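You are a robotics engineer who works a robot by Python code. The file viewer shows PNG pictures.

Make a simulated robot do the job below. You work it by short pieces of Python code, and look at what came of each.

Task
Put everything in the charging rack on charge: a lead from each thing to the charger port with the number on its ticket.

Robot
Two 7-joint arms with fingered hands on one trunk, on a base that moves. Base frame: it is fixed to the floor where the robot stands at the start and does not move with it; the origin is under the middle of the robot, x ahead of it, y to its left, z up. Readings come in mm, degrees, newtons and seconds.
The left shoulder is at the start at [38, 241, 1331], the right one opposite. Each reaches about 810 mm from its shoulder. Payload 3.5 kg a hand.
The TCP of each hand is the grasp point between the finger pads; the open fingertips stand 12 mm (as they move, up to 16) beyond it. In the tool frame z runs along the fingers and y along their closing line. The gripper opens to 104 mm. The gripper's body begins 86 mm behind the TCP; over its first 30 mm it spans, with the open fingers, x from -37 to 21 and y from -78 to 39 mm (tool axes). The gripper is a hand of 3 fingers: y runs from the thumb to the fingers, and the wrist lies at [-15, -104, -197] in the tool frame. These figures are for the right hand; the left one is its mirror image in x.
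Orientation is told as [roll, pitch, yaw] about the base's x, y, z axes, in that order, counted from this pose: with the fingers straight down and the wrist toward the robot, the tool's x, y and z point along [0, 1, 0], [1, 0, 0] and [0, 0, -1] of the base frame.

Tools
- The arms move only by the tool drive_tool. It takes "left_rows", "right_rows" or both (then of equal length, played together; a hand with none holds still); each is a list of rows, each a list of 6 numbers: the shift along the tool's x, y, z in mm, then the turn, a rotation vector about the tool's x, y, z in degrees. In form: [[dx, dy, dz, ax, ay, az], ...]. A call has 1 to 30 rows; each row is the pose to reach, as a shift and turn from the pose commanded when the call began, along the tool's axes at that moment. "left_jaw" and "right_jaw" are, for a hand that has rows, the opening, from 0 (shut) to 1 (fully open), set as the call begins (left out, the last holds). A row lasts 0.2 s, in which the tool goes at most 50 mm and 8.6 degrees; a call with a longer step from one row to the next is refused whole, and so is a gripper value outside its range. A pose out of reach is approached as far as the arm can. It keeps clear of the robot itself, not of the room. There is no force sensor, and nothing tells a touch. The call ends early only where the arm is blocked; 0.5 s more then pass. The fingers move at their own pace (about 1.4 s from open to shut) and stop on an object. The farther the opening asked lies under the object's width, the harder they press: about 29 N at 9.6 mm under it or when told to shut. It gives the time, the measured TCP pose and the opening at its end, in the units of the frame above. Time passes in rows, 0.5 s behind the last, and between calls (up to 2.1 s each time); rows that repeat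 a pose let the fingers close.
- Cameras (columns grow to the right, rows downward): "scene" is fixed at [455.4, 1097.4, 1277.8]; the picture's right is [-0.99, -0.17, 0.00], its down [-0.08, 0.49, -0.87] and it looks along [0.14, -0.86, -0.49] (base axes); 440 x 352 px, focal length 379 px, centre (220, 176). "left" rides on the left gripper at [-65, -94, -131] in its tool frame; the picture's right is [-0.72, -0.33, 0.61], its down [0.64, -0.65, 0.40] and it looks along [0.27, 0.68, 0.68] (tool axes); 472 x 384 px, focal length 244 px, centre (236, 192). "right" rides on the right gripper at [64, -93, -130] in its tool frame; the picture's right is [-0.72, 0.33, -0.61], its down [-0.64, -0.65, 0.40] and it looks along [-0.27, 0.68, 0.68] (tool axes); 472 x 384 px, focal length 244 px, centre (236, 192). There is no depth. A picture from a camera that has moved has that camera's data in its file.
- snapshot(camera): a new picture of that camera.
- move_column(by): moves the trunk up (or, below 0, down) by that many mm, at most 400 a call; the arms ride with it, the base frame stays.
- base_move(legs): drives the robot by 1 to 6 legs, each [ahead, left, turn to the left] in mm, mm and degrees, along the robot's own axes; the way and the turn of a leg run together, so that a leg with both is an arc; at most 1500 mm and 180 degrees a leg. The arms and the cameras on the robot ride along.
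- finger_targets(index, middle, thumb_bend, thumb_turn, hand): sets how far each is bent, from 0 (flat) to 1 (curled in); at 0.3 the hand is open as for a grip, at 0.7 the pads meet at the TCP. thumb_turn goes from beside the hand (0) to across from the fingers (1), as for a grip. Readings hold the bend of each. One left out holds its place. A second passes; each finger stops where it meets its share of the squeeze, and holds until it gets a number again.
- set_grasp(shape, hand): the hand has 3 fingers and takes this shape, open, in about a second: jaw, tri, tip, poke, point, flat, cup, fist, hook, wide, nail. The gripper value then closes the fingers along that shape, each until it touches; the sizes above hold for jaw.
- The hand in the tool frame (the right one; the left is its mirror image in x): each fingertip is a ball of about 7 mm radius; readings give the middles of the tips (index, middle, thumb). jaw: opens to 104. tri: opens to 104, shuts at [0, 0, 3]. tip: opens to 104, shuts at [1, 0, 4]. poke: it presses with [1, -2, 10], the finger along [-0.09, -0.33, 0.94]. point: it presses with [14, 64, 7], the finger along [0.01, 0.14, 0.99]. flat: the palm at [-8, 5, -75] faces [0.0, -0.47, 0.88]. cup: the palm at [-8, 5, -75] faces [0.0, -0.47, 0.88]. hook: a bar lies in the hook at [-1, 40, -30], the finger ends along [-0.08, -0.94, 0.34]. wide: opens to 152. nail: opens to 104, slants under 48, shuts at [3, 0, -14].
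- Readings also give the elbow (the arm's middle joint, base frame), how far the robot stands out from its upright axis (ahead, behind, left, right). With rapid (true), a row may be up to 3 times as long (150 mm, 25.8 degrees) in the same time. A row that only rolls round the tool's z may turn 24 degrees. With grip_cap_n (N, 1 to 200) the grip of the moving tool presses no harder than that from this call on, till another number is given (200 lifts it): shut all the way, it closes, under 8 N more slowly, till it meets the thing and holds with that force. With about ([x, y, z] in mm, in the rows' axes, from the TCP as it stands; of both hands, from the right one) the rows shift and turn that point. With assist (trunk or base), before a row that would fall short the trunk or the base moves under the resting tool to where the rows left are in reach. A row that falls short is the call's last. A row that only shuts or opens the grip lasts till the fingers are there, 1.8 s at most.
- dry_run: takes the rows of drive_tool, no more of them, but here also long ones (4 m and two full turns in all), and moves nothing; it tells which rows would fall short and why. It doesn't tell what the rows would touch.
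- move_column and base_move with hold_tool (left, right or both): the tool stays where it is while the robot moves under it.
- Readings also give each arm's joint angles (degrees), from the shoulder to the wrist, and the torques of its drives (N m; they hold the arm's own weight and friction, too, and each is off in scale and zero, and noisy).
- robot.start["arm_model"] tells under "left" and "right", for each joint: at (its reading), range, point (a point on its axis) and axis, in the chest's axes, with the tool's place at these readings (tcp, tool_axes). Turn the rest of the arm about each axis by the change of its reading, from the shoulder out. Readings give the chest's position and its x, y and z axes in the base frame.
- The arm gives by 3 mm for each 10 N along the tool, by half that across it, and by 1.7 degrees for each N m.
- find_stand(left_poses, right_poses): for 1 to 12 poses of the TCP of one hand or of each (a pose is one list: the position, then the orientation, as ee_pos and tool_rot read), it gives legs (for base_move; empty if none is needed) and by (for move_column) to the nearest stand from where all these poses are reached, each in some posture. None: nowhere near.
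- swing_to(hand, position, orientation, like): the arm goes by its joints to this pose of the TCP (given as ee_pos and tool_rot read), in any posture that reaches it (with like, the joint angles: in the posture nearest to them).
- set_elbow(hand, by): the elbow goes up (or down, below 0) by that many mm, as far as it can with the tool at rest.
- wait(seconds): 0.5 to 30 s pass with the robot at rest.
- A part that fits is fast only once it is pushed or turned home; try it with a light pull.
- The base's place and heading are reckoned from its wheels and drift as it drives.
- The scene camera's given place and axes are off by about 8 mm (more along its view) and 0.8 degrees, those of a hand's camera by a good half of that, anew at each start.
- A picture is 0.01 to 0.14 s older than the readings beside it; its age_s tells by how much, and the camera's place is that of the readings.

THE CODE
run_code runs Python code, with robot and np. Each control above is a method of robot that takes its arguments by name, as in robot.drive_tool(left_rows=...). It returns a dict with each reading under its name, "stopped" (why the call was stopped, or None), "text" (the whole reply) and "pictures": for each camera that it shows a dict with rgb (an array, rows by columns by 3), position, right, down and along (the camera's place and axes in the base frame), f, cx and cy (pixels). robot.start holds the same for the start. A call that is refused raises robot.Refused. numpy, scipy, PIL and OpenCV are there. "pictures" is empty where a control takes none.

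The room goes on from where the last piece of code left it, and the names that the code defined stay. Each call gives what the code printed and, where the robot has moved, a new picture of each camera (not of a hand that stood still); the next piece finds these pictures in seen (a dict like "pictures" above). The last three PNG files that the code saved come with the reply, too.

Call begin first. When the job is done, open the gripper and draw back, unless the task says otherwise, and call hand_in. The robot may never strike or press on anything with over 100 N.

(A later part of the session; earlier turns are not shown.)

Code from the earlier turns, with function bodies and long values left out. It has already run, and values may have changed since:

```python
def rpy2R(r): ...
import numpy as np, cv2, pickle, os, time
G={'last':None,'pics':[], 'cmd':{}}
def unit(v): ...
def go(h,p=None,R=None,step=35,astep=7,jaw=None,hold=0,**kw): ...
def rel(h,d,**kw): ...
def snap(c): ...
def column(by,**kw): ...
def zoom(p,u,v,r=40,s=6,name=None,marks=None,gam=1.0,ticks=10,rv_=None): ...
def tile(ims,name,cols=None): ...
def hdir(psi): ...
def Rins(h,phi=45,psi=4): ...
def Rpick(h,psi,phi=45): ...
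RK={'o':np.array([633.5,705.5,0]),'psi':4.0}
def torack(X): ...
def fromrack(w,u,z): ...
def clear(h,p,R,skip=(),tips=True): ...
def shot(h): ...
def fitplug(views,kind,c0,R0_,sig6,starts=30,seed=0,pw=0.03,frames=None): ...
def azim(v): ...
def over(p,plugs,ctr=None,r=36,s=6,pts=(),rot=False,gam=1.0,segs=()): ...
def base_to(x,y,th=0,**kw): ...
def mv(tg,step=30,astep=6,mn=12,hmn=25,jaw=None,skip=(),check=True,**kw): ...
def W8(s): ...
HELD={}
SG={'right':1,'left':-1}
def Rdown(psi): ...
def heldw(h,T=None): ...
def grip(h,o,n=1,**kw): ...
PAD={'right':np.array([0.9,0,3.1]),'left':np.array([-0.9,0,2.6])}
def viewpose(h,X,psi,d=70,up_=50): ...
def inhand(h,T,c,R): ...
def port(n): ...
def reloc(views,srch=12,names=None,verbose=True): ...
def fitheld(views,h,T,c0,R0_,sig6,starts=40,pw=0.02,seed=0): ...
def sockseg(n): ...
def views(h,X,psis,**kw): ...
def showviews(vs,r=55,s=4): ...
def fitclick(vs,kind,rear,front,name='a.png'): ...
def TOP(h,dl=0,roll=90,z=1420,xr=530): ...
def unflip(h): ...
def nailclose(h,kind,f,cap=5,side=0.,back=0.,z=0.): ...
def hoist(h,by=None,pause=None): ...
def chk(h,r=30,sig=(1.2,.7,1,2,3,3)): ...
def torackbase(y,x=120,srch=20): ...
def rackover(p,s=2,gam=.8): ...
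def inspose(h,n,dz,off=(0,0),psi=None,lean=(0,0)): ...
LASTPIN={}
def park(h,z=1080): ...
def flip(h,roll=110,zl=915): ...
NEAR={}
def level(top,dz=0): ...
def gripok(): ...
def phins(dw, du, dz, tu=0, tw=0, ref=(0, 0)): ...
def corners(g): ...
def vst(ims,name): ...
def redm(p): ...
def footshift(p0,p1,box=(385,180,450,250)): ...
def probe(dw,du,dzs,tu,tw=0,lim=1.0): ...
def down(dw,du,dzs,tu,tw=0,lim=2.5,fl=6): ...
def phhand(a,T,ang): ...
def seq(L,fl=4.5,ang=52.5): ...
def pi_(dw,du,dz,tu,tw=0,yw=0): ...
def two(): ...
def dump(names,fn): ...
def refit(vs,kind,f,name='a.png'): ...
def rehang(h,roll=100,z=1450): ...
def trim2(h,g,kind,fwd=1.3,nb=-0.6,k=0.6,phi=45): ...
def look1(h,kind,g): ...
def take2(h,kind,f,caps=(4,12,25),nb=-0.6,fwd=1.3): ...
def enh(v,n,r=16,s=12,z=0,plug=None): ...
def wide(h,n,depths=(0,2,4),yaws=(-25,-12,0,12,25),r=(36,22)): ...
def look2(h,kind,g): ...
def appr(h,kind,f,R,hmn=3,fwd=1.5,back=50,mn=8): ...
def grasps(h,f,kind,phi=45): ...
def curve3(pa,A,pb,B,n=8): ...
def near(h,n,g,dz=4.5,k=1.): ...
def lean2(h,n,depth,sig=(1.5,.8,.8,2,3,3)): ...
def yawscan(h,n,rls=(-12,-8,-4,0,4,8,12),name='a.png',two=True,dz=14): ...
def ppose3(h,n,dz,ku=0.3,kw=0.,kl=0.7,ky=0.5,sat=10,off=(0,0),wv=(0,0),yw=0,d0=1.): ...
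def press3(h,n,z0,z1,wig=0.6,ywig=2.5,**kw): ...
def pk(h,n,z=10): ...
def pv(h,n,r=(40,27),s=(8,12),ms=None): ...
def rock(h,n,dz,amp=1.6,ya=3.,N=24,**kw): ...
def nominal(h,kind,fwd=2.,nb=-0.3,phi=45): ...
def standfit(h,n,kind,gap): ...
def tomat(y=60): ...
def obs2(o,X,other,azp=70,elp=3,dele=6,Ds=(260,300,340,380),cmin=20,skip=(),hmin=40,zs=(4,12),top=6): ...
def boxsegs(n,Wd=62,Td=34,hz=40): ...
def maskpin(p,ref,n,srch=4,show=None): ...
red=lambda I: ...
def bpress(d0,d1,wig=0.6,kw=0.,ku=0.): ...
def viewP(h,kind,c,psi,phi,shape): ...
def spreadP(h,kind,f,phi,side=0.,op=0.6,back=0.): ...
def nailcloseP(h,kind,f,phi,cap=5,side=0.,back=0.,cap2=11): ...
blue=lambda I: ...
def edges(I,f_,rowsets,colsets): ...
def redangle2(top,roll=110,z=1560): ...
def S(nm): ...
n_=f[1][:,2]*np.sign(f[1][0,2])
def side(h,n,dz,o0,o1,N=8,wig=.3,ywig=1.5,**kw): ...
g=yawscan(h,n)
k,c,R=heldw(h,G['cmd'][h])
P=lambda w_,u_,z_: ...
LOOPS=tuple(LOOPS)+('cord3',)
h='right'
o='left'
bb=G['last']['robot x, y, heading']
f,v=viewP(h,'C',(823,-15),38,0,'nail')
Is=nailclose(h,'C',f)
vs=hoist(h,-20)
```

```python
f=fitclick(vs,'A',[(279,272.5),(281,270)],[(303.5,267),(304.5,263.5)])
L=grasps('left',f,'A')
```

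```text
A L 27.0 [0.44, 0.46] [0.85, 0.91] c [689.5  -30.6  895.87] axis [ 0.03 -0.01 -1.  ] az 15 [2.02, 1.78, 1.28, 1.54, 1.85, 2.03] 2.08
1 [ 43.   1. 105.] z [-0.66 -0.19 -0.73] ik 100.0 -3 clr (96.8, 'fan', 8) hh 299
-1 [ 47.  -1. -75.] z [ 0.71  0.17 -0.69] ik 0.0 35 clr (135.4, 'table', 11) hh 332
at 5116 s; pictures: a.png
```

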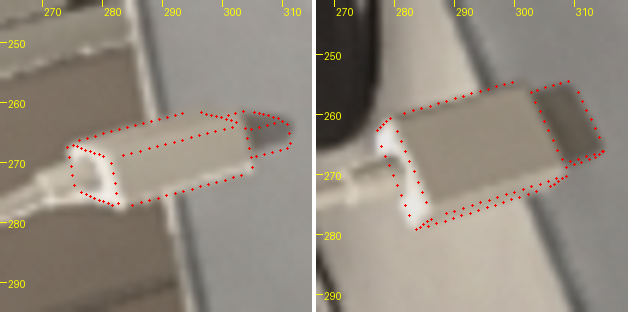

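```python
NEAR['left']=L[1];take2('left','A',f,nb=-0.3,fwd=1.5)
```

```text
pred {'fwd': 1.6, 'y': 0.1, 'n': 0.3, 'phi': 45.1, 'skew': -0.0, 'roll': 0.1} 
seen {'fwd': 1.3, 'y': -0.6, 'n': 0.3, 'phi': 44.9, 'skew': -0.0, 'roll': 3.6} 2.61
seen {'fwd': 1.9, 'y': 0.2, 'n': -1.0, 'phi': 45.1, 'skew': -0.2, 'roll': 2.2} 2.6
left {'fwd': 2.6, 'y': -0.7, 'n': 0.6, 'phi': 44.4, 'skew': -1.2, 'roll': 3.4} 2.57
5.6 [[-1.2, 10.8, 5.2], [9.1, -2.2, -59.1], [-1.3, -13.3, 2.5]]
at 5127 s; pictures: scene, left, a.png
```

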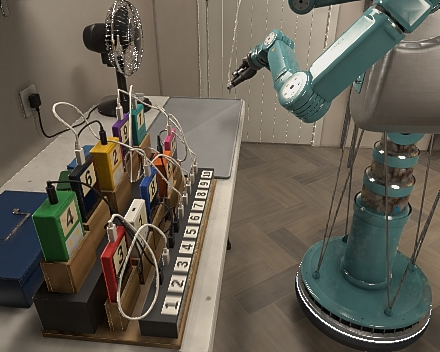

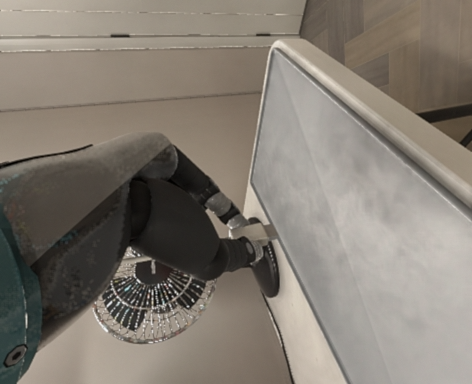

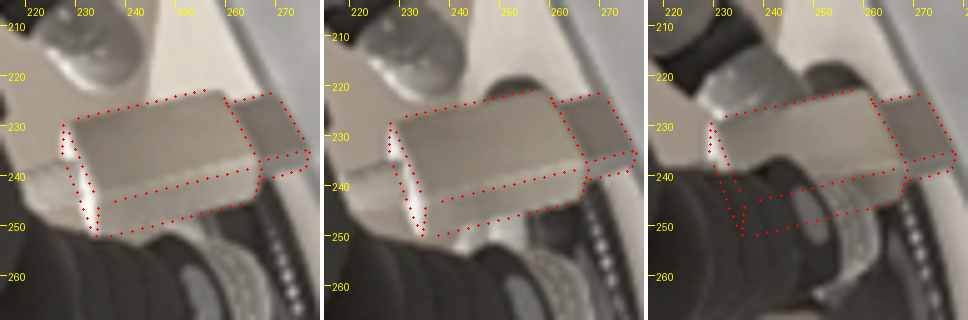

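```python
vs=flip('left')
```

```text
left A [-2.1 -0.9  6.4] [-0.71 -0.03  0.7 ] 2.57 [[-0.8, 9.9, 4.6], [-0.5, -14.1, 3.4]]
at 5162 s; pictures: scene, right, left, b.png, a.png
```

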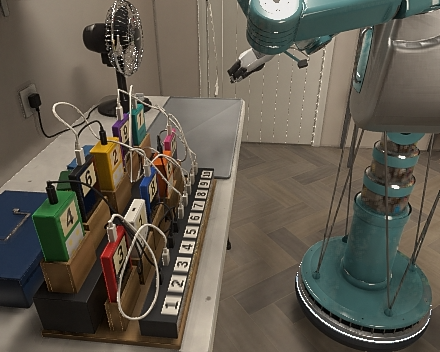

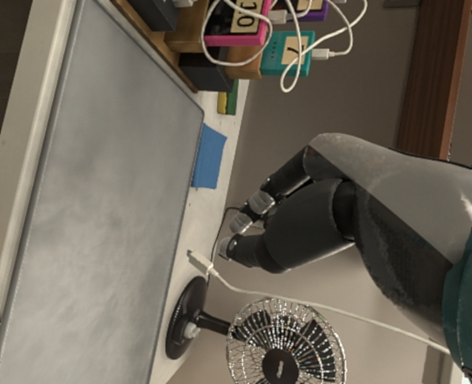

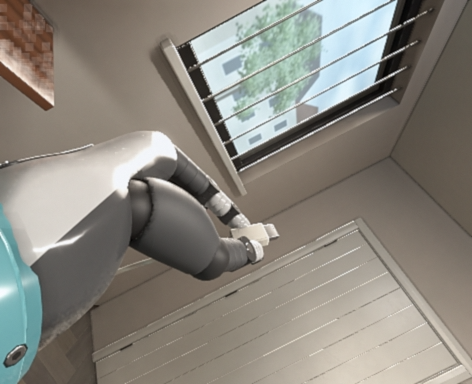

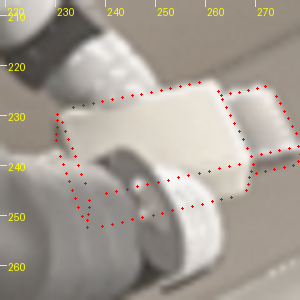

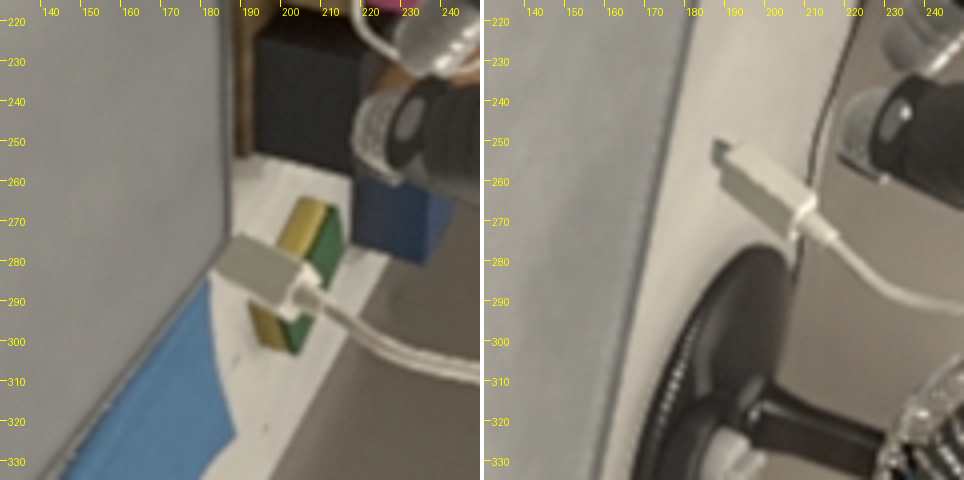

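```python
f=fitclick(vs,'C',[(205.5,288),(209.5,268.5)],[(186,278.5),(191.5,256.5)])
L=grasps('right',f,'C')
```

```text
C L 25.3 [0.8, 0.78] [0.44, 0.45] c [707.69  52.12 905.67] axis [ 0.    0.36 -0.93] az 45 [2.2, 2.0, 2.15, 2.08, 2.44, 2.43] 2.51
1 [-61. -14. 139.] z [ 0.48  0.74 -0.47] ik 0.0 20 clr (116.5, 'table', 9) hh 360
-1 [-29.  14. -41.] z [-0.48 -0.23 -0.85] ik 50.3 3 clr (142.2, 'table', 11) hh 167
at 5162 s; pictures: a.png
```

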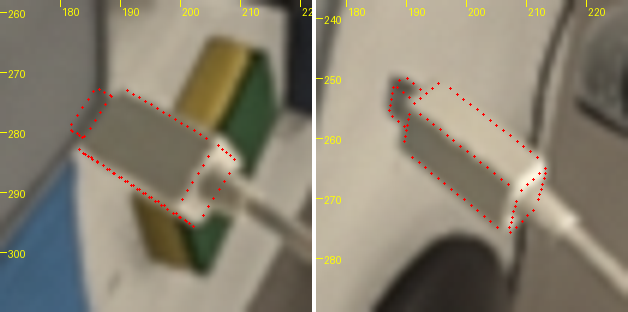

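```python
NEAR['right']=L[0];take2('right','C',f,caps=(4,10,17),nb=-0.5,fwd=1.5)
```

```text
pred {'fwd': 1.9, 'y': -0.4, 'n': 0.7, 'phi': 44.9, 'skew': 0.0, 'roll': 0.1} 
seen {'fwd': 3.6, 'y': -0.4, 'n': -0.1, 'phi': 45.7, 'skew': 0.1, 'roll': -2.3} 2.32
seen {'fwd': 1.2, 'y': -0.2, 'n': -0.3, 'phi': 46.6, 'skew': -0.3, 'roll': 0.2} 2.36
right {'fwd': 1.3, 'y': 0.4, 'n': -1.3, 'phi': 47.1, 'skew': -1.6, 'roll': 0.5} 1.99
10.0 [[0.9, 14.0, 4.0], [-9.3, -1.5, -58.0], [-0.2, -9.1, 3.0]]
at 5175 s; pictures: scene, right, a.png
```

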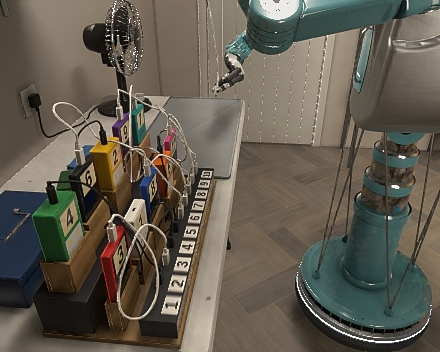

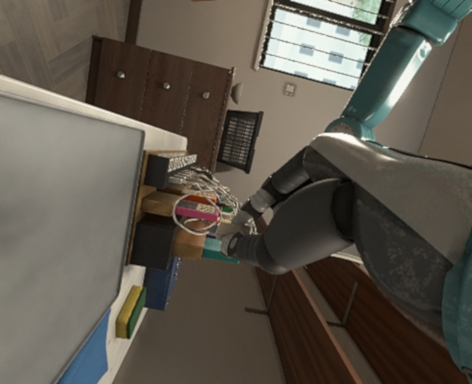

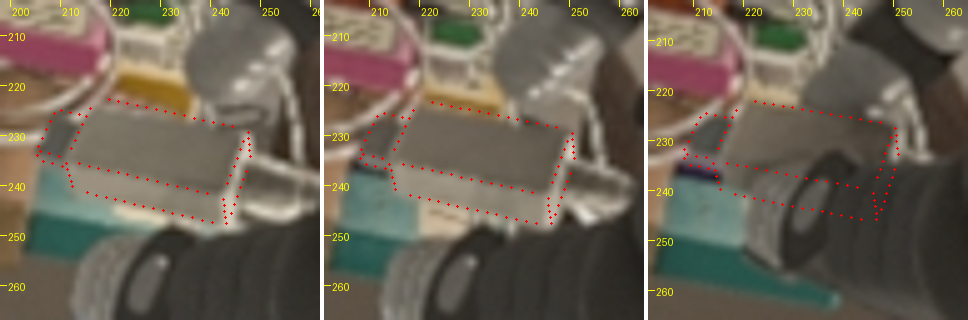

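```python
level('left');column(60);gripok()
vs=torackbase(700,105,25);w=hdir(RK['psi']);uu=-hdir(RK['psi']+90);gripok()
rackover(vs[0],2,.7).save('a.png');rackover(vs[1],2,.7).save('b.png');print(torack(G['cmd']['left'][0]),torack(G['cmd']['right'][0]),G['last']['chest position'])
```

```text
left [-1.1, 9.8, 4.7] [-3.1, -13.9, 2.9]
right [1.1, 12.1, 4.0] [1.2, -8.8, 2.9]
reloc n 2 shift [-7.1   9.64  0.01 -0.01] err med/max 0.69 0.71
reloc n 2 shift [-0.04  0.04  0.    0.  ] err med/max 0.69 0.69
{'o': array([564.52, 772.27,   0.04]), 'psi': np.float64(12.09204143803144)}
left [-1.1, 9.8, 4.7] [-0.6, -14.2, 3.5]
right [4.3, -7.5, -0.7] [-5.9, 6.0, -1.8]
Traceback (most recent call last):
  File "code737", line 2, in <module>
    vs=torackbase(700,105,25);w=hdir(RK['psi']);uu=-hdir(RK['psi']+90);gripok()
                                                                       ~~~~~~^^
Exception: grip doubtful right
at 5194 s; pictures: scene, right, left
```

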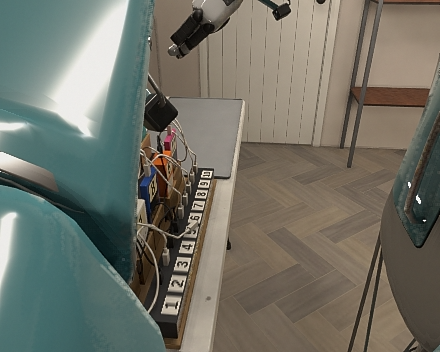

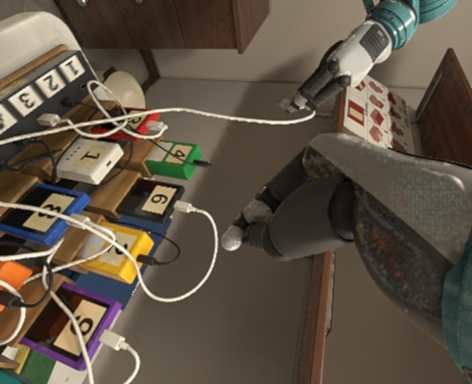

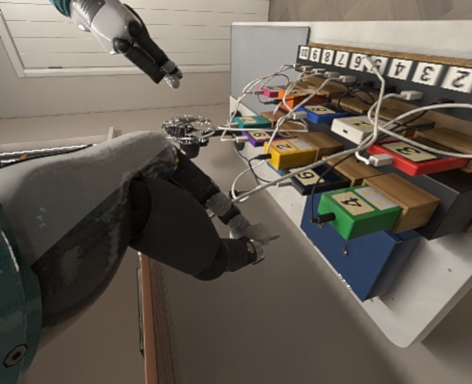

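```python
HELD.pop('right',None);grip('right',0.16,grip_cap_n=200);grip('right',0.06)
vs=[shot('left'),shot('right')]
rackover(vs[0],3,.7).crop((300,300,1416,1152)).save('a.png');rackover(vs[1],3,.7).crop((100,200,1416,1152)).save('b.png');print(torack(G['cmd']['left'][0]),torack(G['cmd']['right'][0]),G['last']['chest position'],G['last']['robot x, y, heading'])
```

```text
[  44.48  -62.6  1130.36] [ -13.27  211.49 1129.38] [131.8, 702.3, 1282.7] [108.4, 702.3, 0.4]
at 5196 s; pictures: scene, right, a.png, b.png
```

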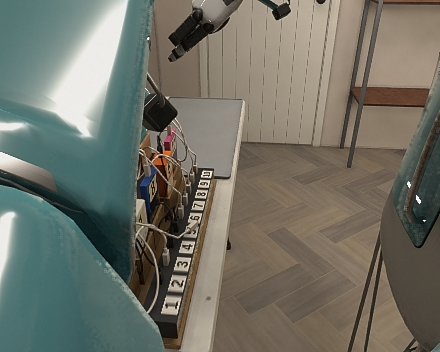

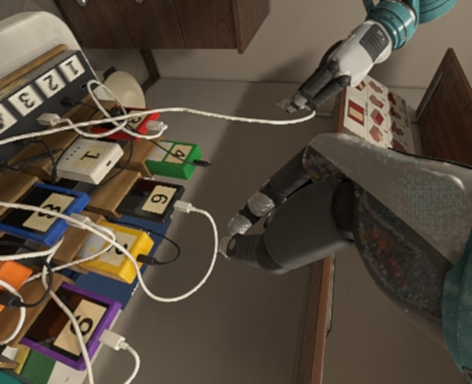

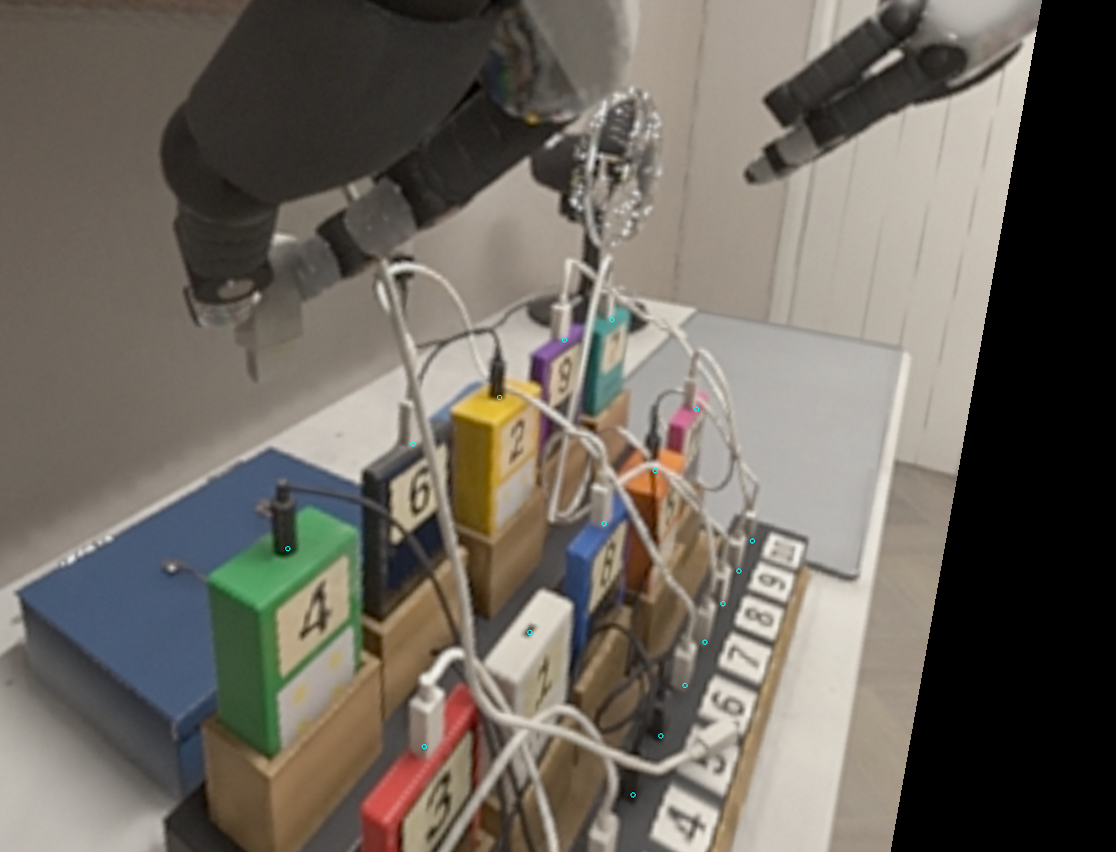

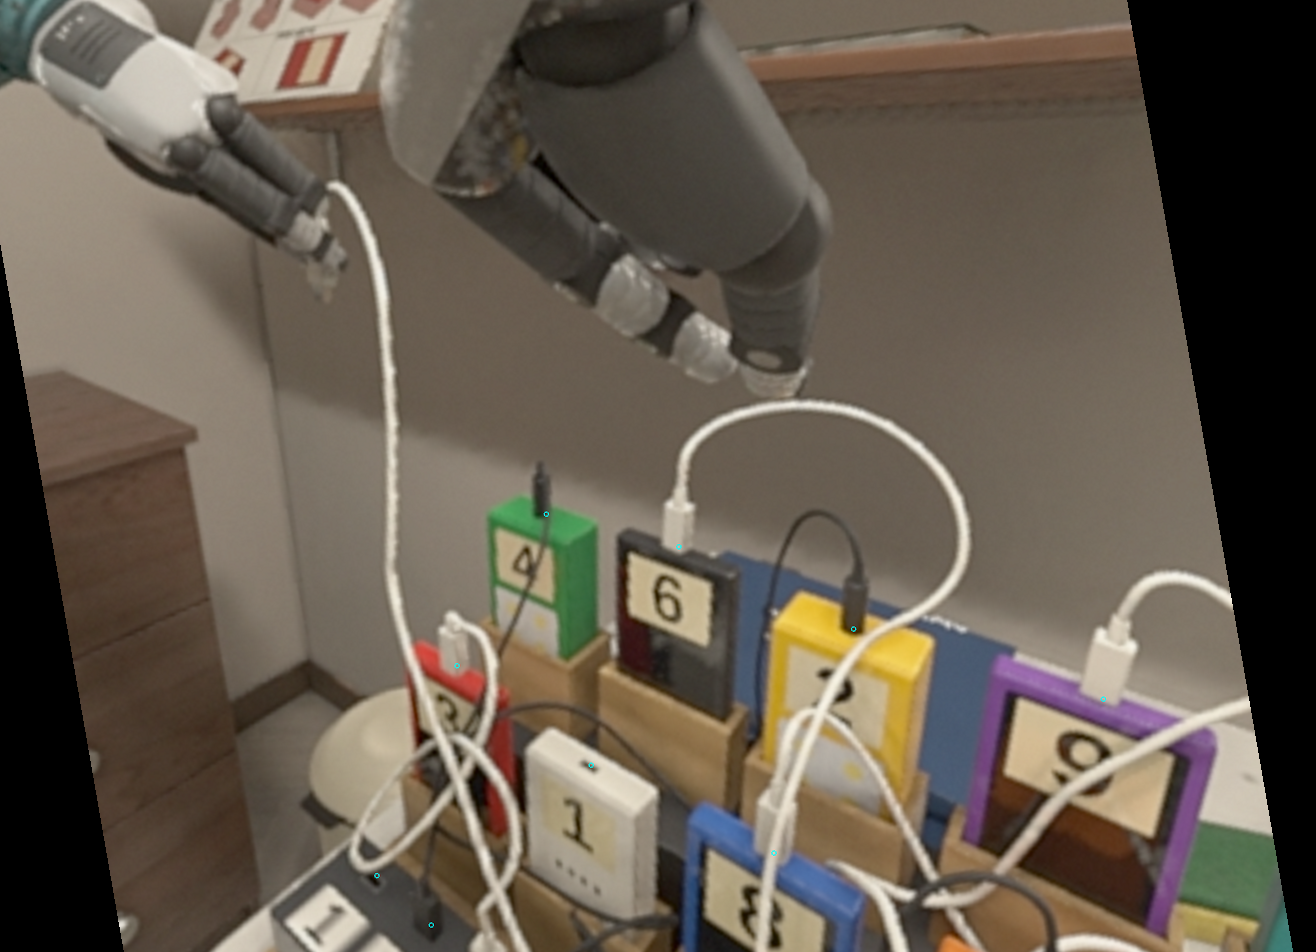

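```python
h='left';o='right';s=SG[h]
mv({o:(fromrack(-40,300,1100),None)},step=20,skip=LOOPS)
base_to(55,640,hold_tool='both');column(70)
T=TOP(h,0,110,1560,xr=500);c0=T[0]*[1,1,0];print(torack(T[0]),G['cmd'][h][0],G['cmd'][o][0])
mv({h:[(c0+[-10,110,1200],Rpick(h,s*150,45)),(c0+[-10,80,1250],Rpick(h,s*110,45))]},step=12,skip=LOOPS)
v=snap('scene');zoom(v,165,225,70,5).save('a.png');print(G['last']['left_fingertips'])
```

```text
[ -35.08   99.22 1559.96] [ 596.3  843.2 1198.9] [ 590.1  469.9 1168.8]
[[-1.1, 9.8, 4.7], [9.1, -2.2, -59.1], [-0.6, -13.8, 2.5]]
at 5207 s; pictures: scene, right, left, a.png
```

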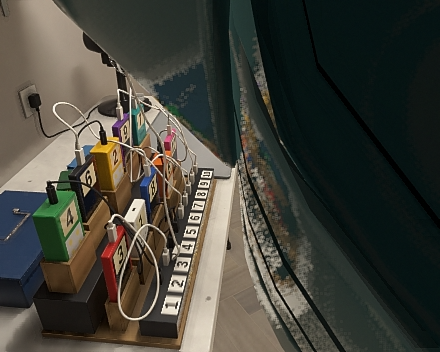

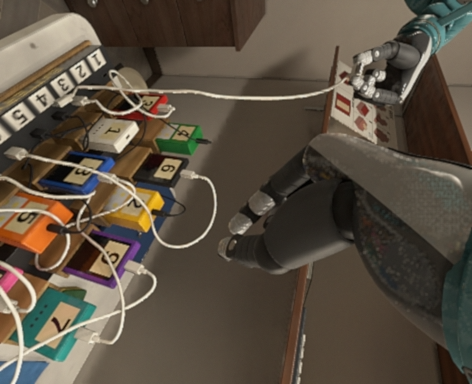

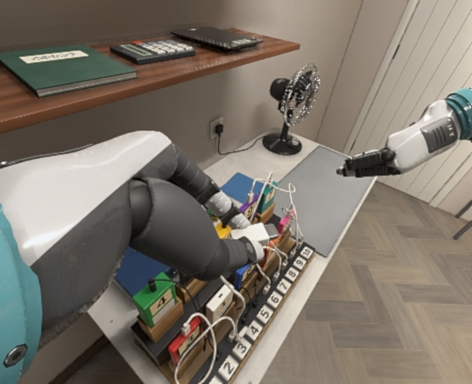

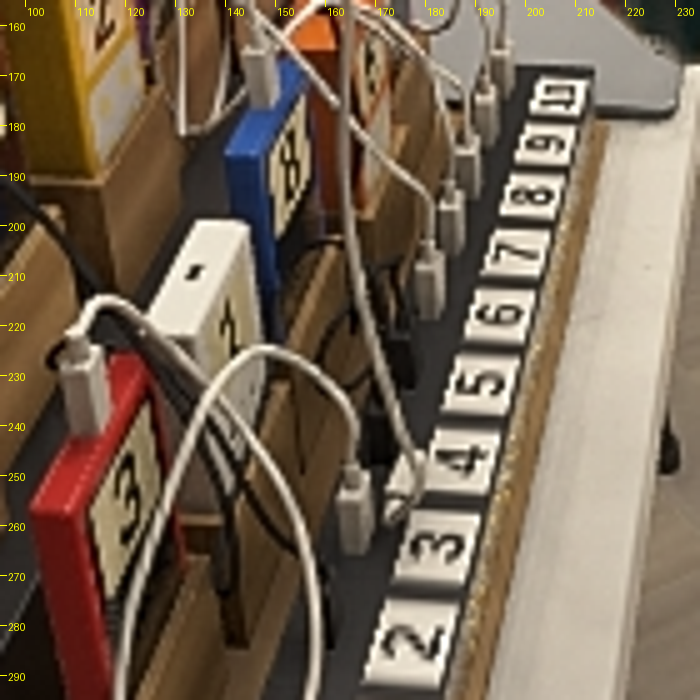

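```python
mv({h:(c0+[-10,75,1360],Rpick(h,s*100,45))},step=10,skip=LOOPS)
v=snap('scene');zoom(v,165,225,70,4).save('b.png')
T=TOP(h,0,110,1560,xr=515);c0=T[0]*[1,1,0]
mv({h:[(c0+[0,60,1470],rpy2R([s*85,0,0])),T],o:[(c0+[-40,-190,1150],Rins(o,45,0)),(c0+[-70,-160,1140],Rins(o,45,0))]},step=12,skip=LOOPS)
W8(7);vs=views(o,T[0]-[-10,0,512],(30,-5,-35),up_=55);showviews(vs,r=50,s=5);print(G['last']['left_fingertips'])
```

```text
[[-1.1, 9.8, 4.7], [9.1, -2.2, -59.1], [-2.7, -13.7, 2.4]]
at 5231 s; pictures: scene, right, left, b.png, a.png
```

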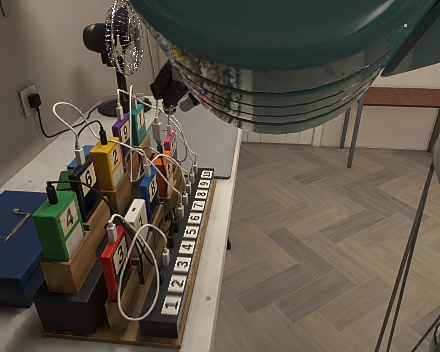

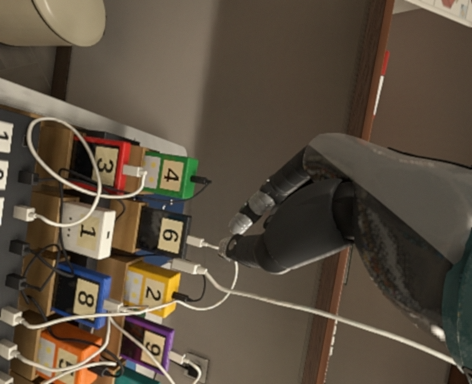

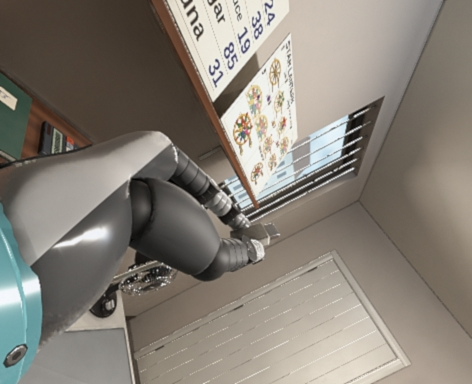

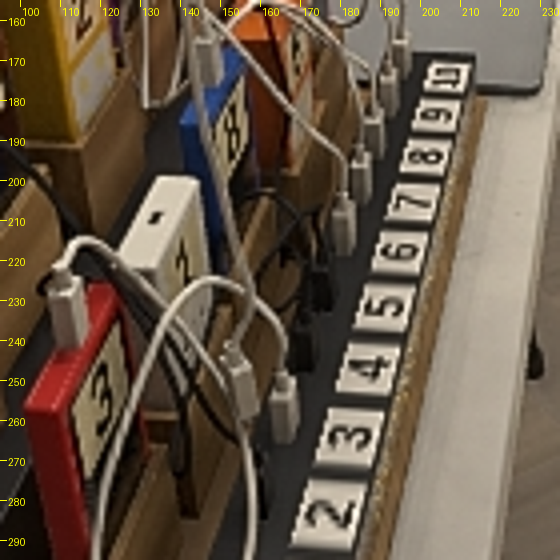

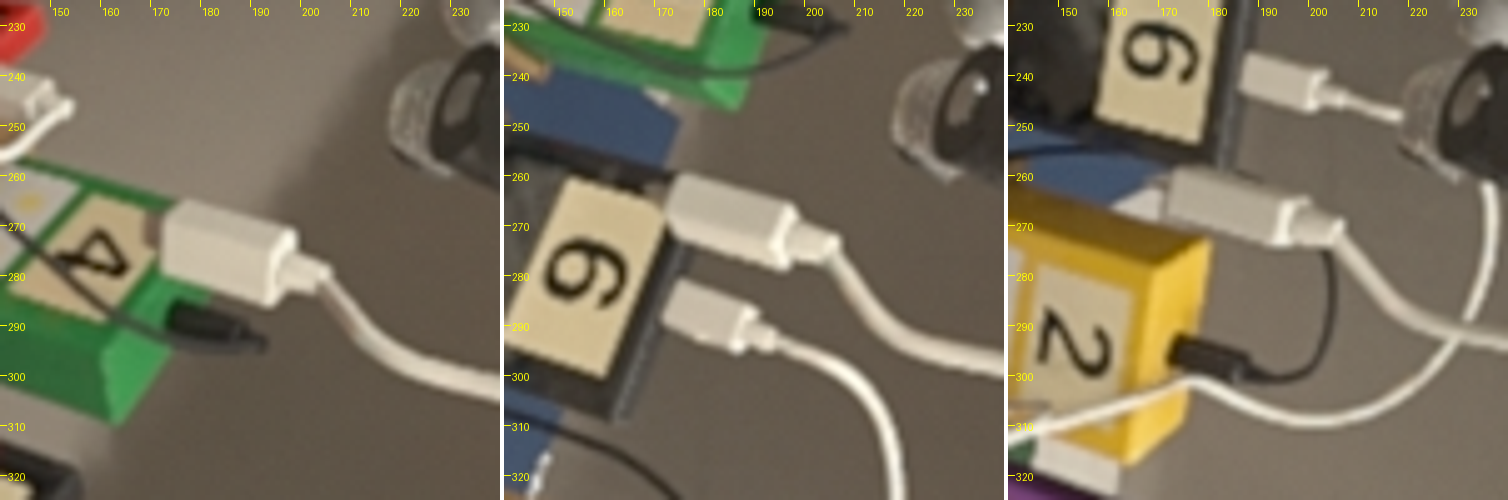

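```python
f=fitclick(vs,'C',[(196,278.5),(196.5,272.5),(197,269)],[(174,272),(174,266),(173.5,263.5)])
L=grasps('right',f,'C');I=chk('left');I.save('b.png')
```

```text
C L 25.3 [0.13, 0.25, 0.38] [0.58, 0.43, 0.38] c [ 580.44  674.03 1043.45] axis [ 0.02  0.02 -1.  ] az 88 [2.67, 2.46, 2.9, 3.03, 2.93, 2.67] 3.05
1 [-46.   1. 178.] z [ 0.04  0.72 -0.69] ik 31.1 0 clr (85.4, 'd9plug', 9) hh 318
-1 [-44.  -1.  -2.] z [-0.02 -0.69 -0.72] ik 31.2 3 clr (93.1, 'd6plug', 1) hh 178
left A [-1.4 -1.1  7.1] [-0.73  0.03  0.68] 1.94 [[-1.1, 9.8, 4.7], [-2.7, -13.7, 2.4]]
at 5231 s; pictures: a.png, b.png
```

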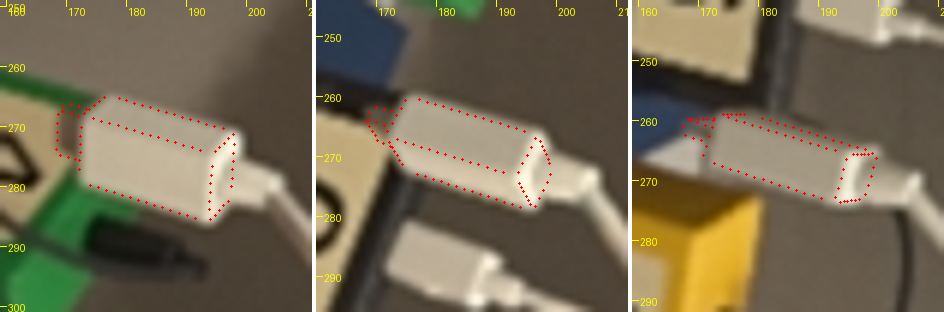

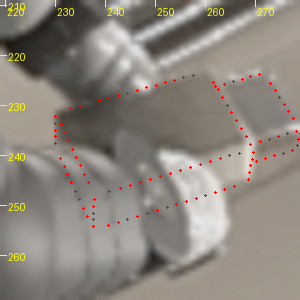

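```python
def twist(h,f,ps0,ps1,kind='C'):
    R=Rins(h,55,ps0);c=f[0].copy();p=c-R@PAD[h];nn=unit(R[:,2]*[1,1,0])
    mv({h:(p-55*nn,R)},step=14,skip=LOOPS,jaw={h:28/104},grip_cap_n=200);mv({h:(p,R)},step=8,skip=LOOPS);W8(.5)
    a=shot(h);g=fitplug([a],kind,f[0],f[1],[1.5,1.2,1.2,4,2.5,2.5],20);d=a['T'][1].T@(g[0]-a['T'][0])-PAD[h];print(d,g[2])
    go(h,g[0]-R@PAD[h],R,step=3);c=g[0]
    grip(h,0.0,grip_cap_n=3);print(G['last'][h+'_fingertips']);a1=shot(h)
    mv({h:[(c-Rins(h,55,ps)@PAD[h],Rins(h,55,ps)) for ps in np.linspace(ps0,ps1,4)[1:]]},step=10,astep=6,skip=LOOPS);W8(1);a2=shot(h)
    grip(h,26/104,grip_cap_n=200);W8(1);a3=shot(h)
    R=G['cmd'][h][1];mv({h:(G['cmd'][h][0]-55*unit(R[:,2]*[1,1,0]),R)},step=8,skip=LOOPS)
    tile([zoom(q,225,240,40,4,gam=.8) for q in (a,a1,a2,a3)],'b.png')
    mv({h:viewpose(h,c,-45,d=90,up_=55)},step=14,skip=LOOPS,jaw={h:0.06})
    return c,views(h,c,(-30,15),up_=55)
c,vs=twist('right',f,-2,-80)
g=fitplug(vs,'C',c,Rdown(10),[3,3,3,6,4,4],60,pw=0.01);g=fitplug(vs,'C',g[0],g[1],[1,1,1,5,3,3],14,pw=0.01);f=g
n_=f[1][:,2]*np.sign(f[1][0,2]);print(f[0],f[1][:,0],azim(n_),f[2])
tile([over(p,[('C',f[0],f[1])],r=30,s=6) for p in vs],'a.png')
L=grasps('right',f,'C');print(G['last']['left_fingertips'])
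```

```text
[-0.24 -0.67 -0.93] 2.99
[[1.3, 9.8, 4.6], [-9.6, -2.9, -49.1], [-0.8, -11.5, 3.0]]
Traceback (most recent call last):
  File "code742", line 13, in <module>
    c,vs=twist('right',f,-2,-80)
         ~~~~~^^^^^^^^^^^^^^^^^^
  File "code742", line 9, in twist
    R=G['cmd'][h][1];mv({h:(G['cmd'][h][0]-55*unit(R[:,2]*[1,1,0]),R)},step=8,skip=LOOPS)
                     ~~^^^^^^^^^^^^^^^^^^^^^^^^^^^^^^^^^^^^^^^^^^^^^^^^^^^^^^^^^^^^^^^^^^
Exception: dry: right hand would fall short: row 6, 7 (row 6: joint 2 at its end (1 is at the shoulder); short by 5.0 mm and 0.0 degrees; the last pose is in reach with the trunk moved by -100.0 mm; with assist the robot looks for a place from which the rows are in reach)
at 5244 s; pictures: scene, right
```

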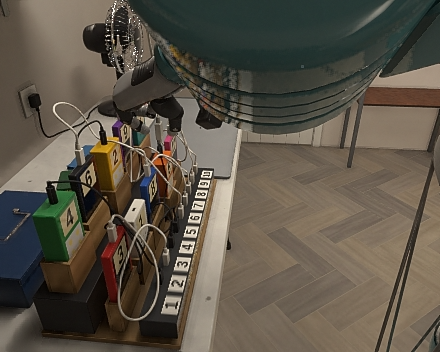

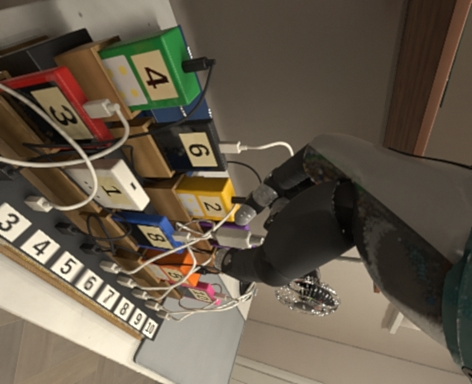

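```python
h='right';p,R=G['cmd'][h];c=p+R@PAD[h]
mv({h:[(p-32*unit(R[:,2]*[1,1,0]),R),(c+[-40,35,15],Rins(h,50,-55))]},step=8,skip=LOOPS)
mv({h:viewpose(h,c,-40,d=85,up_=55)},step=14,skip=LOOPS,jaw={h:0.06})
vs=views(h,c,(-30,15),up_=55)
g=fitplug(vs,'C',c,Rdown(10),[3,3,3,6,4,4],60,pw=0.01);g=fitplug(vs,'C',g[0],g[1],[1,1,1,5,3,3],14,pw=0.01);f=g
n_=f[1][:,2]*np.sign(f[1][0,2]);print(f[0],f[1][:,0],azim(n_),f[2])
tile([over(p,[('C',f[0],f[1])],r=30,s=6) for p in vs],'a.png')
L=grasps('right',f,'C');print(G['last']['left_fingertips'])
```

```text
[ 579.67  671.56 1043.31] [ 0.03  0.   -1.  ] 12.289850552279633 3.13
1 [-47.   0. 102.] z [ 0.71  0.15 -0.69] ik 0.0 39 clr (121.5, 'back', 11) hh 304
-1 [-43.  -0. -78.] z [-0.67 -0.15 -0.73] ik 140.1 -11 clr (69.7, 'd4plug', 9) hh 249
[[-1.4, 9.9, 4.2], [9.1, -2.2, -59.1], [-1.2, -13.7, 3.0]]
at 5254 s; pictures: scene, right, a.png
```

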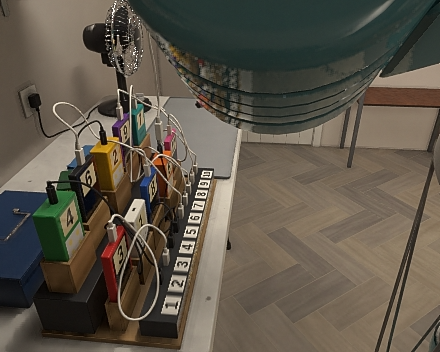

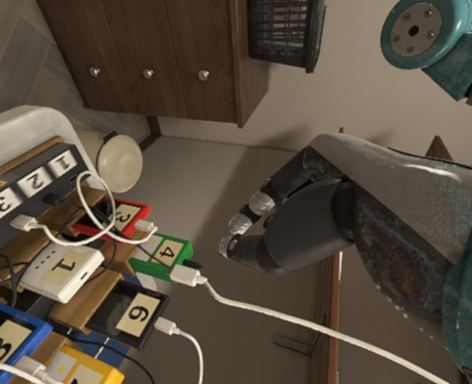

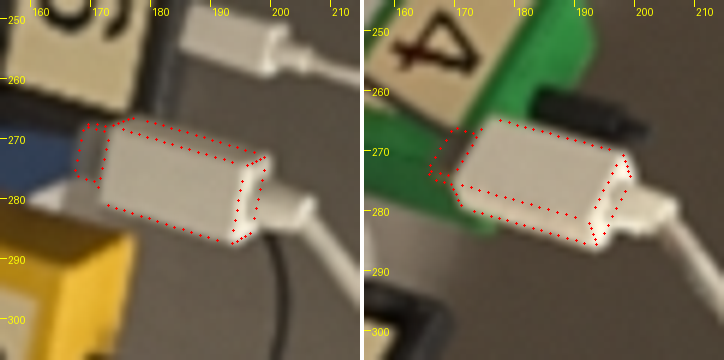

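```python
NEAR['right']=L[0];take2('right','C',f,caps=(4,10,17),nb=-0.3,fwd=1.5)
```

```text
pred {'fwd': 1.6, 'y': 0.0, 'n': -0.5, 'phi': 45.0, 'skew': 0.0, 'roll': 0.1} 
seen {'fwd': 1.1, 'y': -0.1, 'n': -1.5, 'phi': 44.5, 'skew': 1.0, 'roll': -2.8} 2.97
seen {'fwd': 1.2, 'y': -0.7, 'n': -0.7, 'phi': 44.7, 'skew': 0.7, 'roll': -2.8} 3.08
right {'fwd': 2.9, 'y': -0.7, 'n': 1.8, 'phi': 45.4, 'skew': -2.2, 'roll': -1.0} 2.42
6.2 [[1.3, 9.4, 4.1], [-7.3, -1.3, -58.4], [-0.3, -13.5, 2.6]]
at 5265 s; pictures: scene, right, a.png
```

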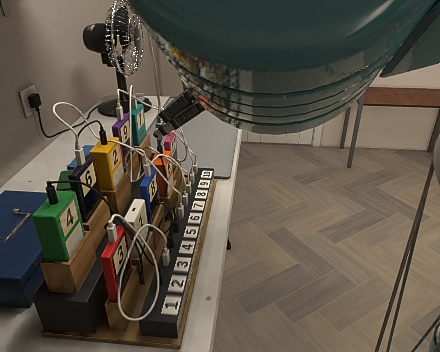

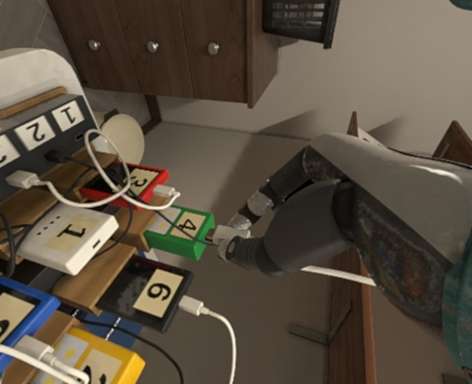

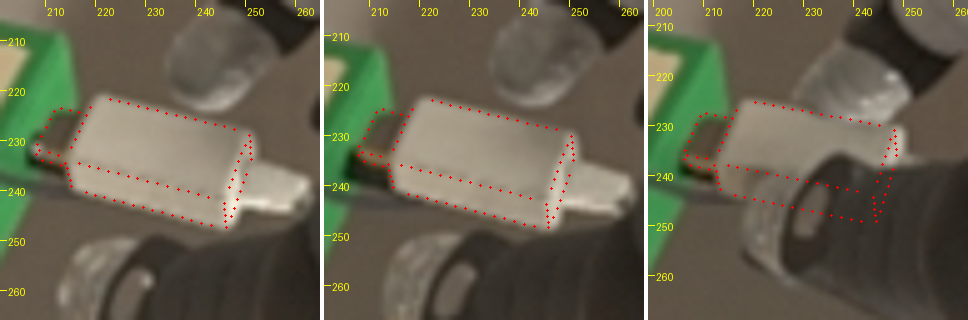

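```python
rel('right',[0,0,30],step=12);base_to(55,715)
level('left',dz=130);column(-70);base_to(105,700,hold_tool='both')
vs=[shot('left'),shot('right')];reloc(vs,20);print(RK);w=hdir(RK['psi']);uu=-hdir(RK['psi']+90)
rackover(vs[0],2,.7).save('a.png');rackover(vs[1],2,.7).save('b.png');print(torack(G['cmd']['left'][0]),torack(G['cmd']['right'][0]))
gripok()
h='right';o='left';n='d1';LASTPIN.clear();ps=inspose(h,n,3);print(clear(h,*ps,LOOPS),clear(h,*ps))
OB=obs2(o,port(n),ps,azp=68,elp=20,dele=8,Ds=(300,340,380),skip=LOOPS,hmin=85)
```

```text
reloc n 2 shift [-0.18  0.16  0.   -0.03] err med/max 0.13 0.14
reloc n 2 shift [-0. -0. -0.  0.] err med/max 0.13 0.14
{'o': array([564.34, 772.43,   0.01]), 'psi': np.float64(12.092331844379329)}
[  32.08  -80.74 1130.59] [ -25.24  195.89 1128.79]
left [-0.6, 9.9, 3.7] [-0.6, -14.8, 2.4]
right [1.3, 9.4, 4.1] [1.5, -12.7, 3.4]
(3.4, 'front', 13) (-3.8, 'cord3', 1)
obs [ 68. -88. 963.] cam [ -74. -187. 1013.] el,az,D,clr,hh,phi,dps,uv [21, 67, 340, 54, 102, 45, 0, 230, 100]
obs [ 56. -62. 989.] cam [ -64. -196. 1001.] el,az,D,clr,hh,phi,dps,uv [19, 69, 340, 50, 91, 30, 15, 200, 130]
obs [ 41. -84. 926.] cam [ -84. -183. 1012.] el,az,D,clr,hh,phi,dps,uv [21, 65, 340, 42, 90, 60, 0, 260, 130]
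obs [   1.  -66. 1013.] cam [ -80. -227. 1024.] el,az,D,clr,hh,phi,dps,uv [20, 68, 380, 99, 116, 30, 30, 170, 190]
obs [  49.  -62. 1024.] cam [ -69. -196.  996.] el,az,D,clr,hh,phi,dps,uv [18, 68, 340, 70, 98, 15, 15, 170, 100]
obs [  75. -100.  921.] cam [ -50. -199. 1006.] el,az,D,clr,hh,phi,dps,uv [20, 71, 340, 44, 109, 60, 0, 260, 100]
at 5279 s; pictures: scene, right, left, a.png, b.png
```

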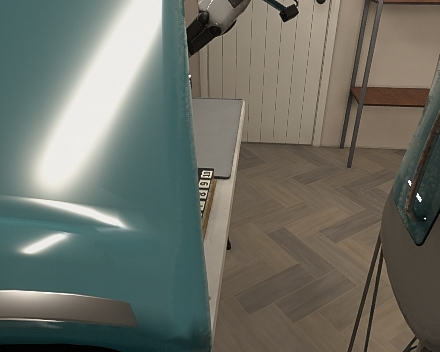

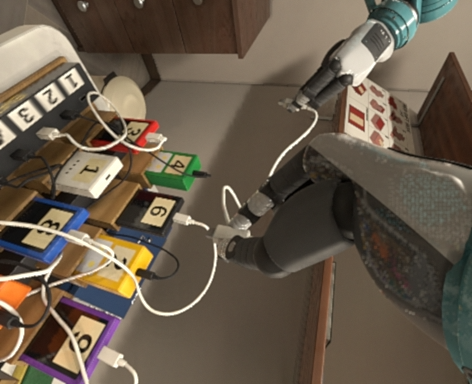

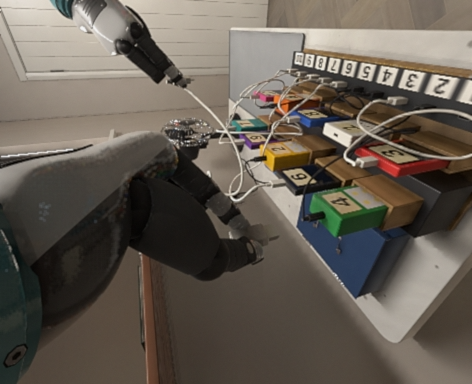

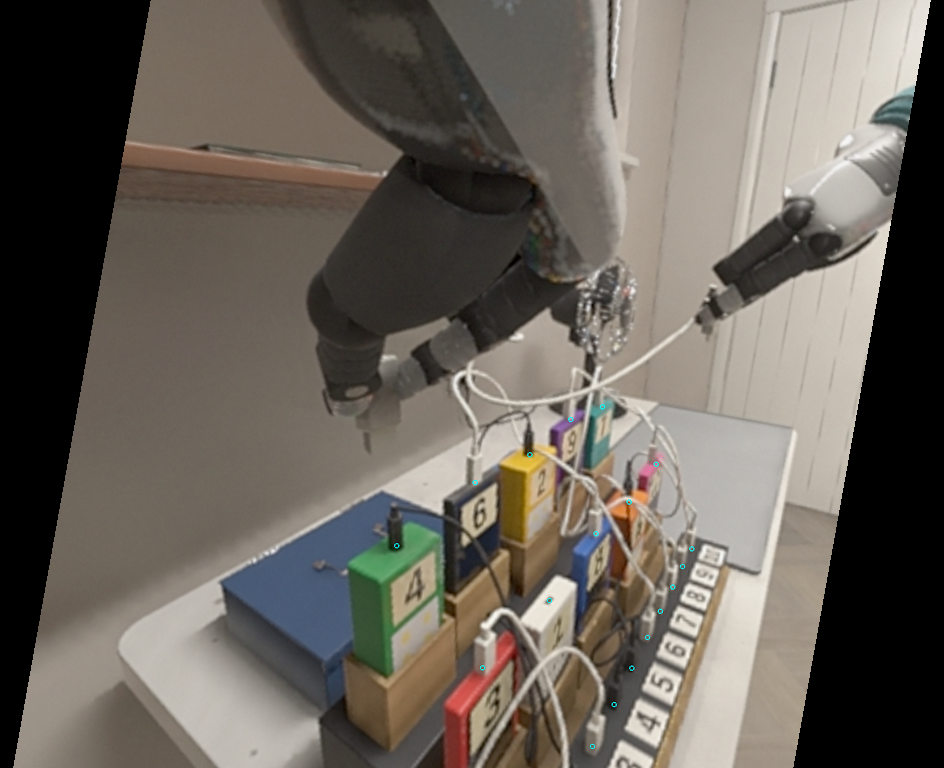

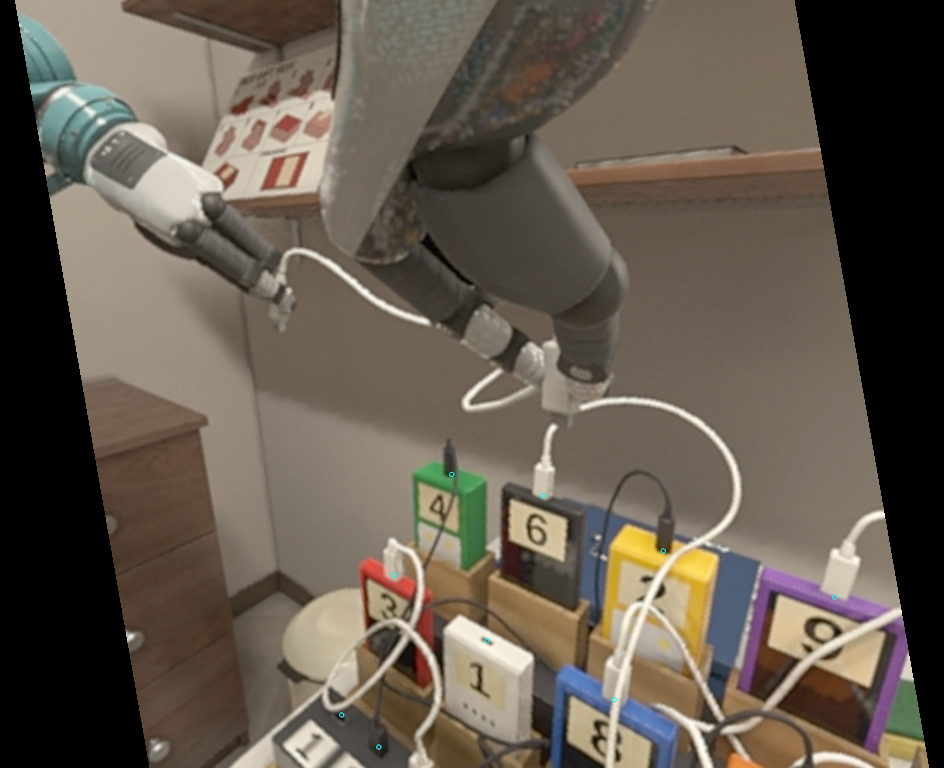

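```python
ob=OB[3];pr=inspose(h,n,60,off=(-45,0))
mv({h:[(fromrack(-55,140,1050),pr[1]),pr,inspose(h,n,25)],o:[(ob[0]-40*w-50*uu+[0,0,50],ob[1]),(ob[0]-30*w-40*uu,ob[1]),ob]},step=12,mn=3,skip=LOOPS)
W8(.5);gripok();vs=[shot(h),shot(o)];T=vs[0]['T'];k,c,R=heldw(h,T)
g=fitheld(vs,h,T,c,R,(1.2,1.2,1.5,5,4,4));print(inhand(h,T,g[0],g[1]),g[2])
tile([over(vs[0],[(k,g[0],g[1])],port(n)+[0,0,25],r=45,s=7,rot=True,gam=.7,segs=sockseg(n)),over(vs[1],[(k,g[0],g[1])],port(n)+[0,0,25],r=30,s=11,rot=True,gam=.7,segs=sockseg(n))],'a.png')
rackover(vs[1],2,.7).save('b.png')
```

```text
left [-0.6, 9.9, 3.7] [-0.6, -14.8, 2.4]
right [1.3, 9.4, 4.1] [1.5, -12.7, 3.4]
{'fwd': 2.2, 'y': -1.4, 'n': 1.0, 'phi': 42.4, 'skew': -2.9, 'roll': 1.4} 2.06
at 5285 s; pictures: scene, right, left, a.png, b.png
```

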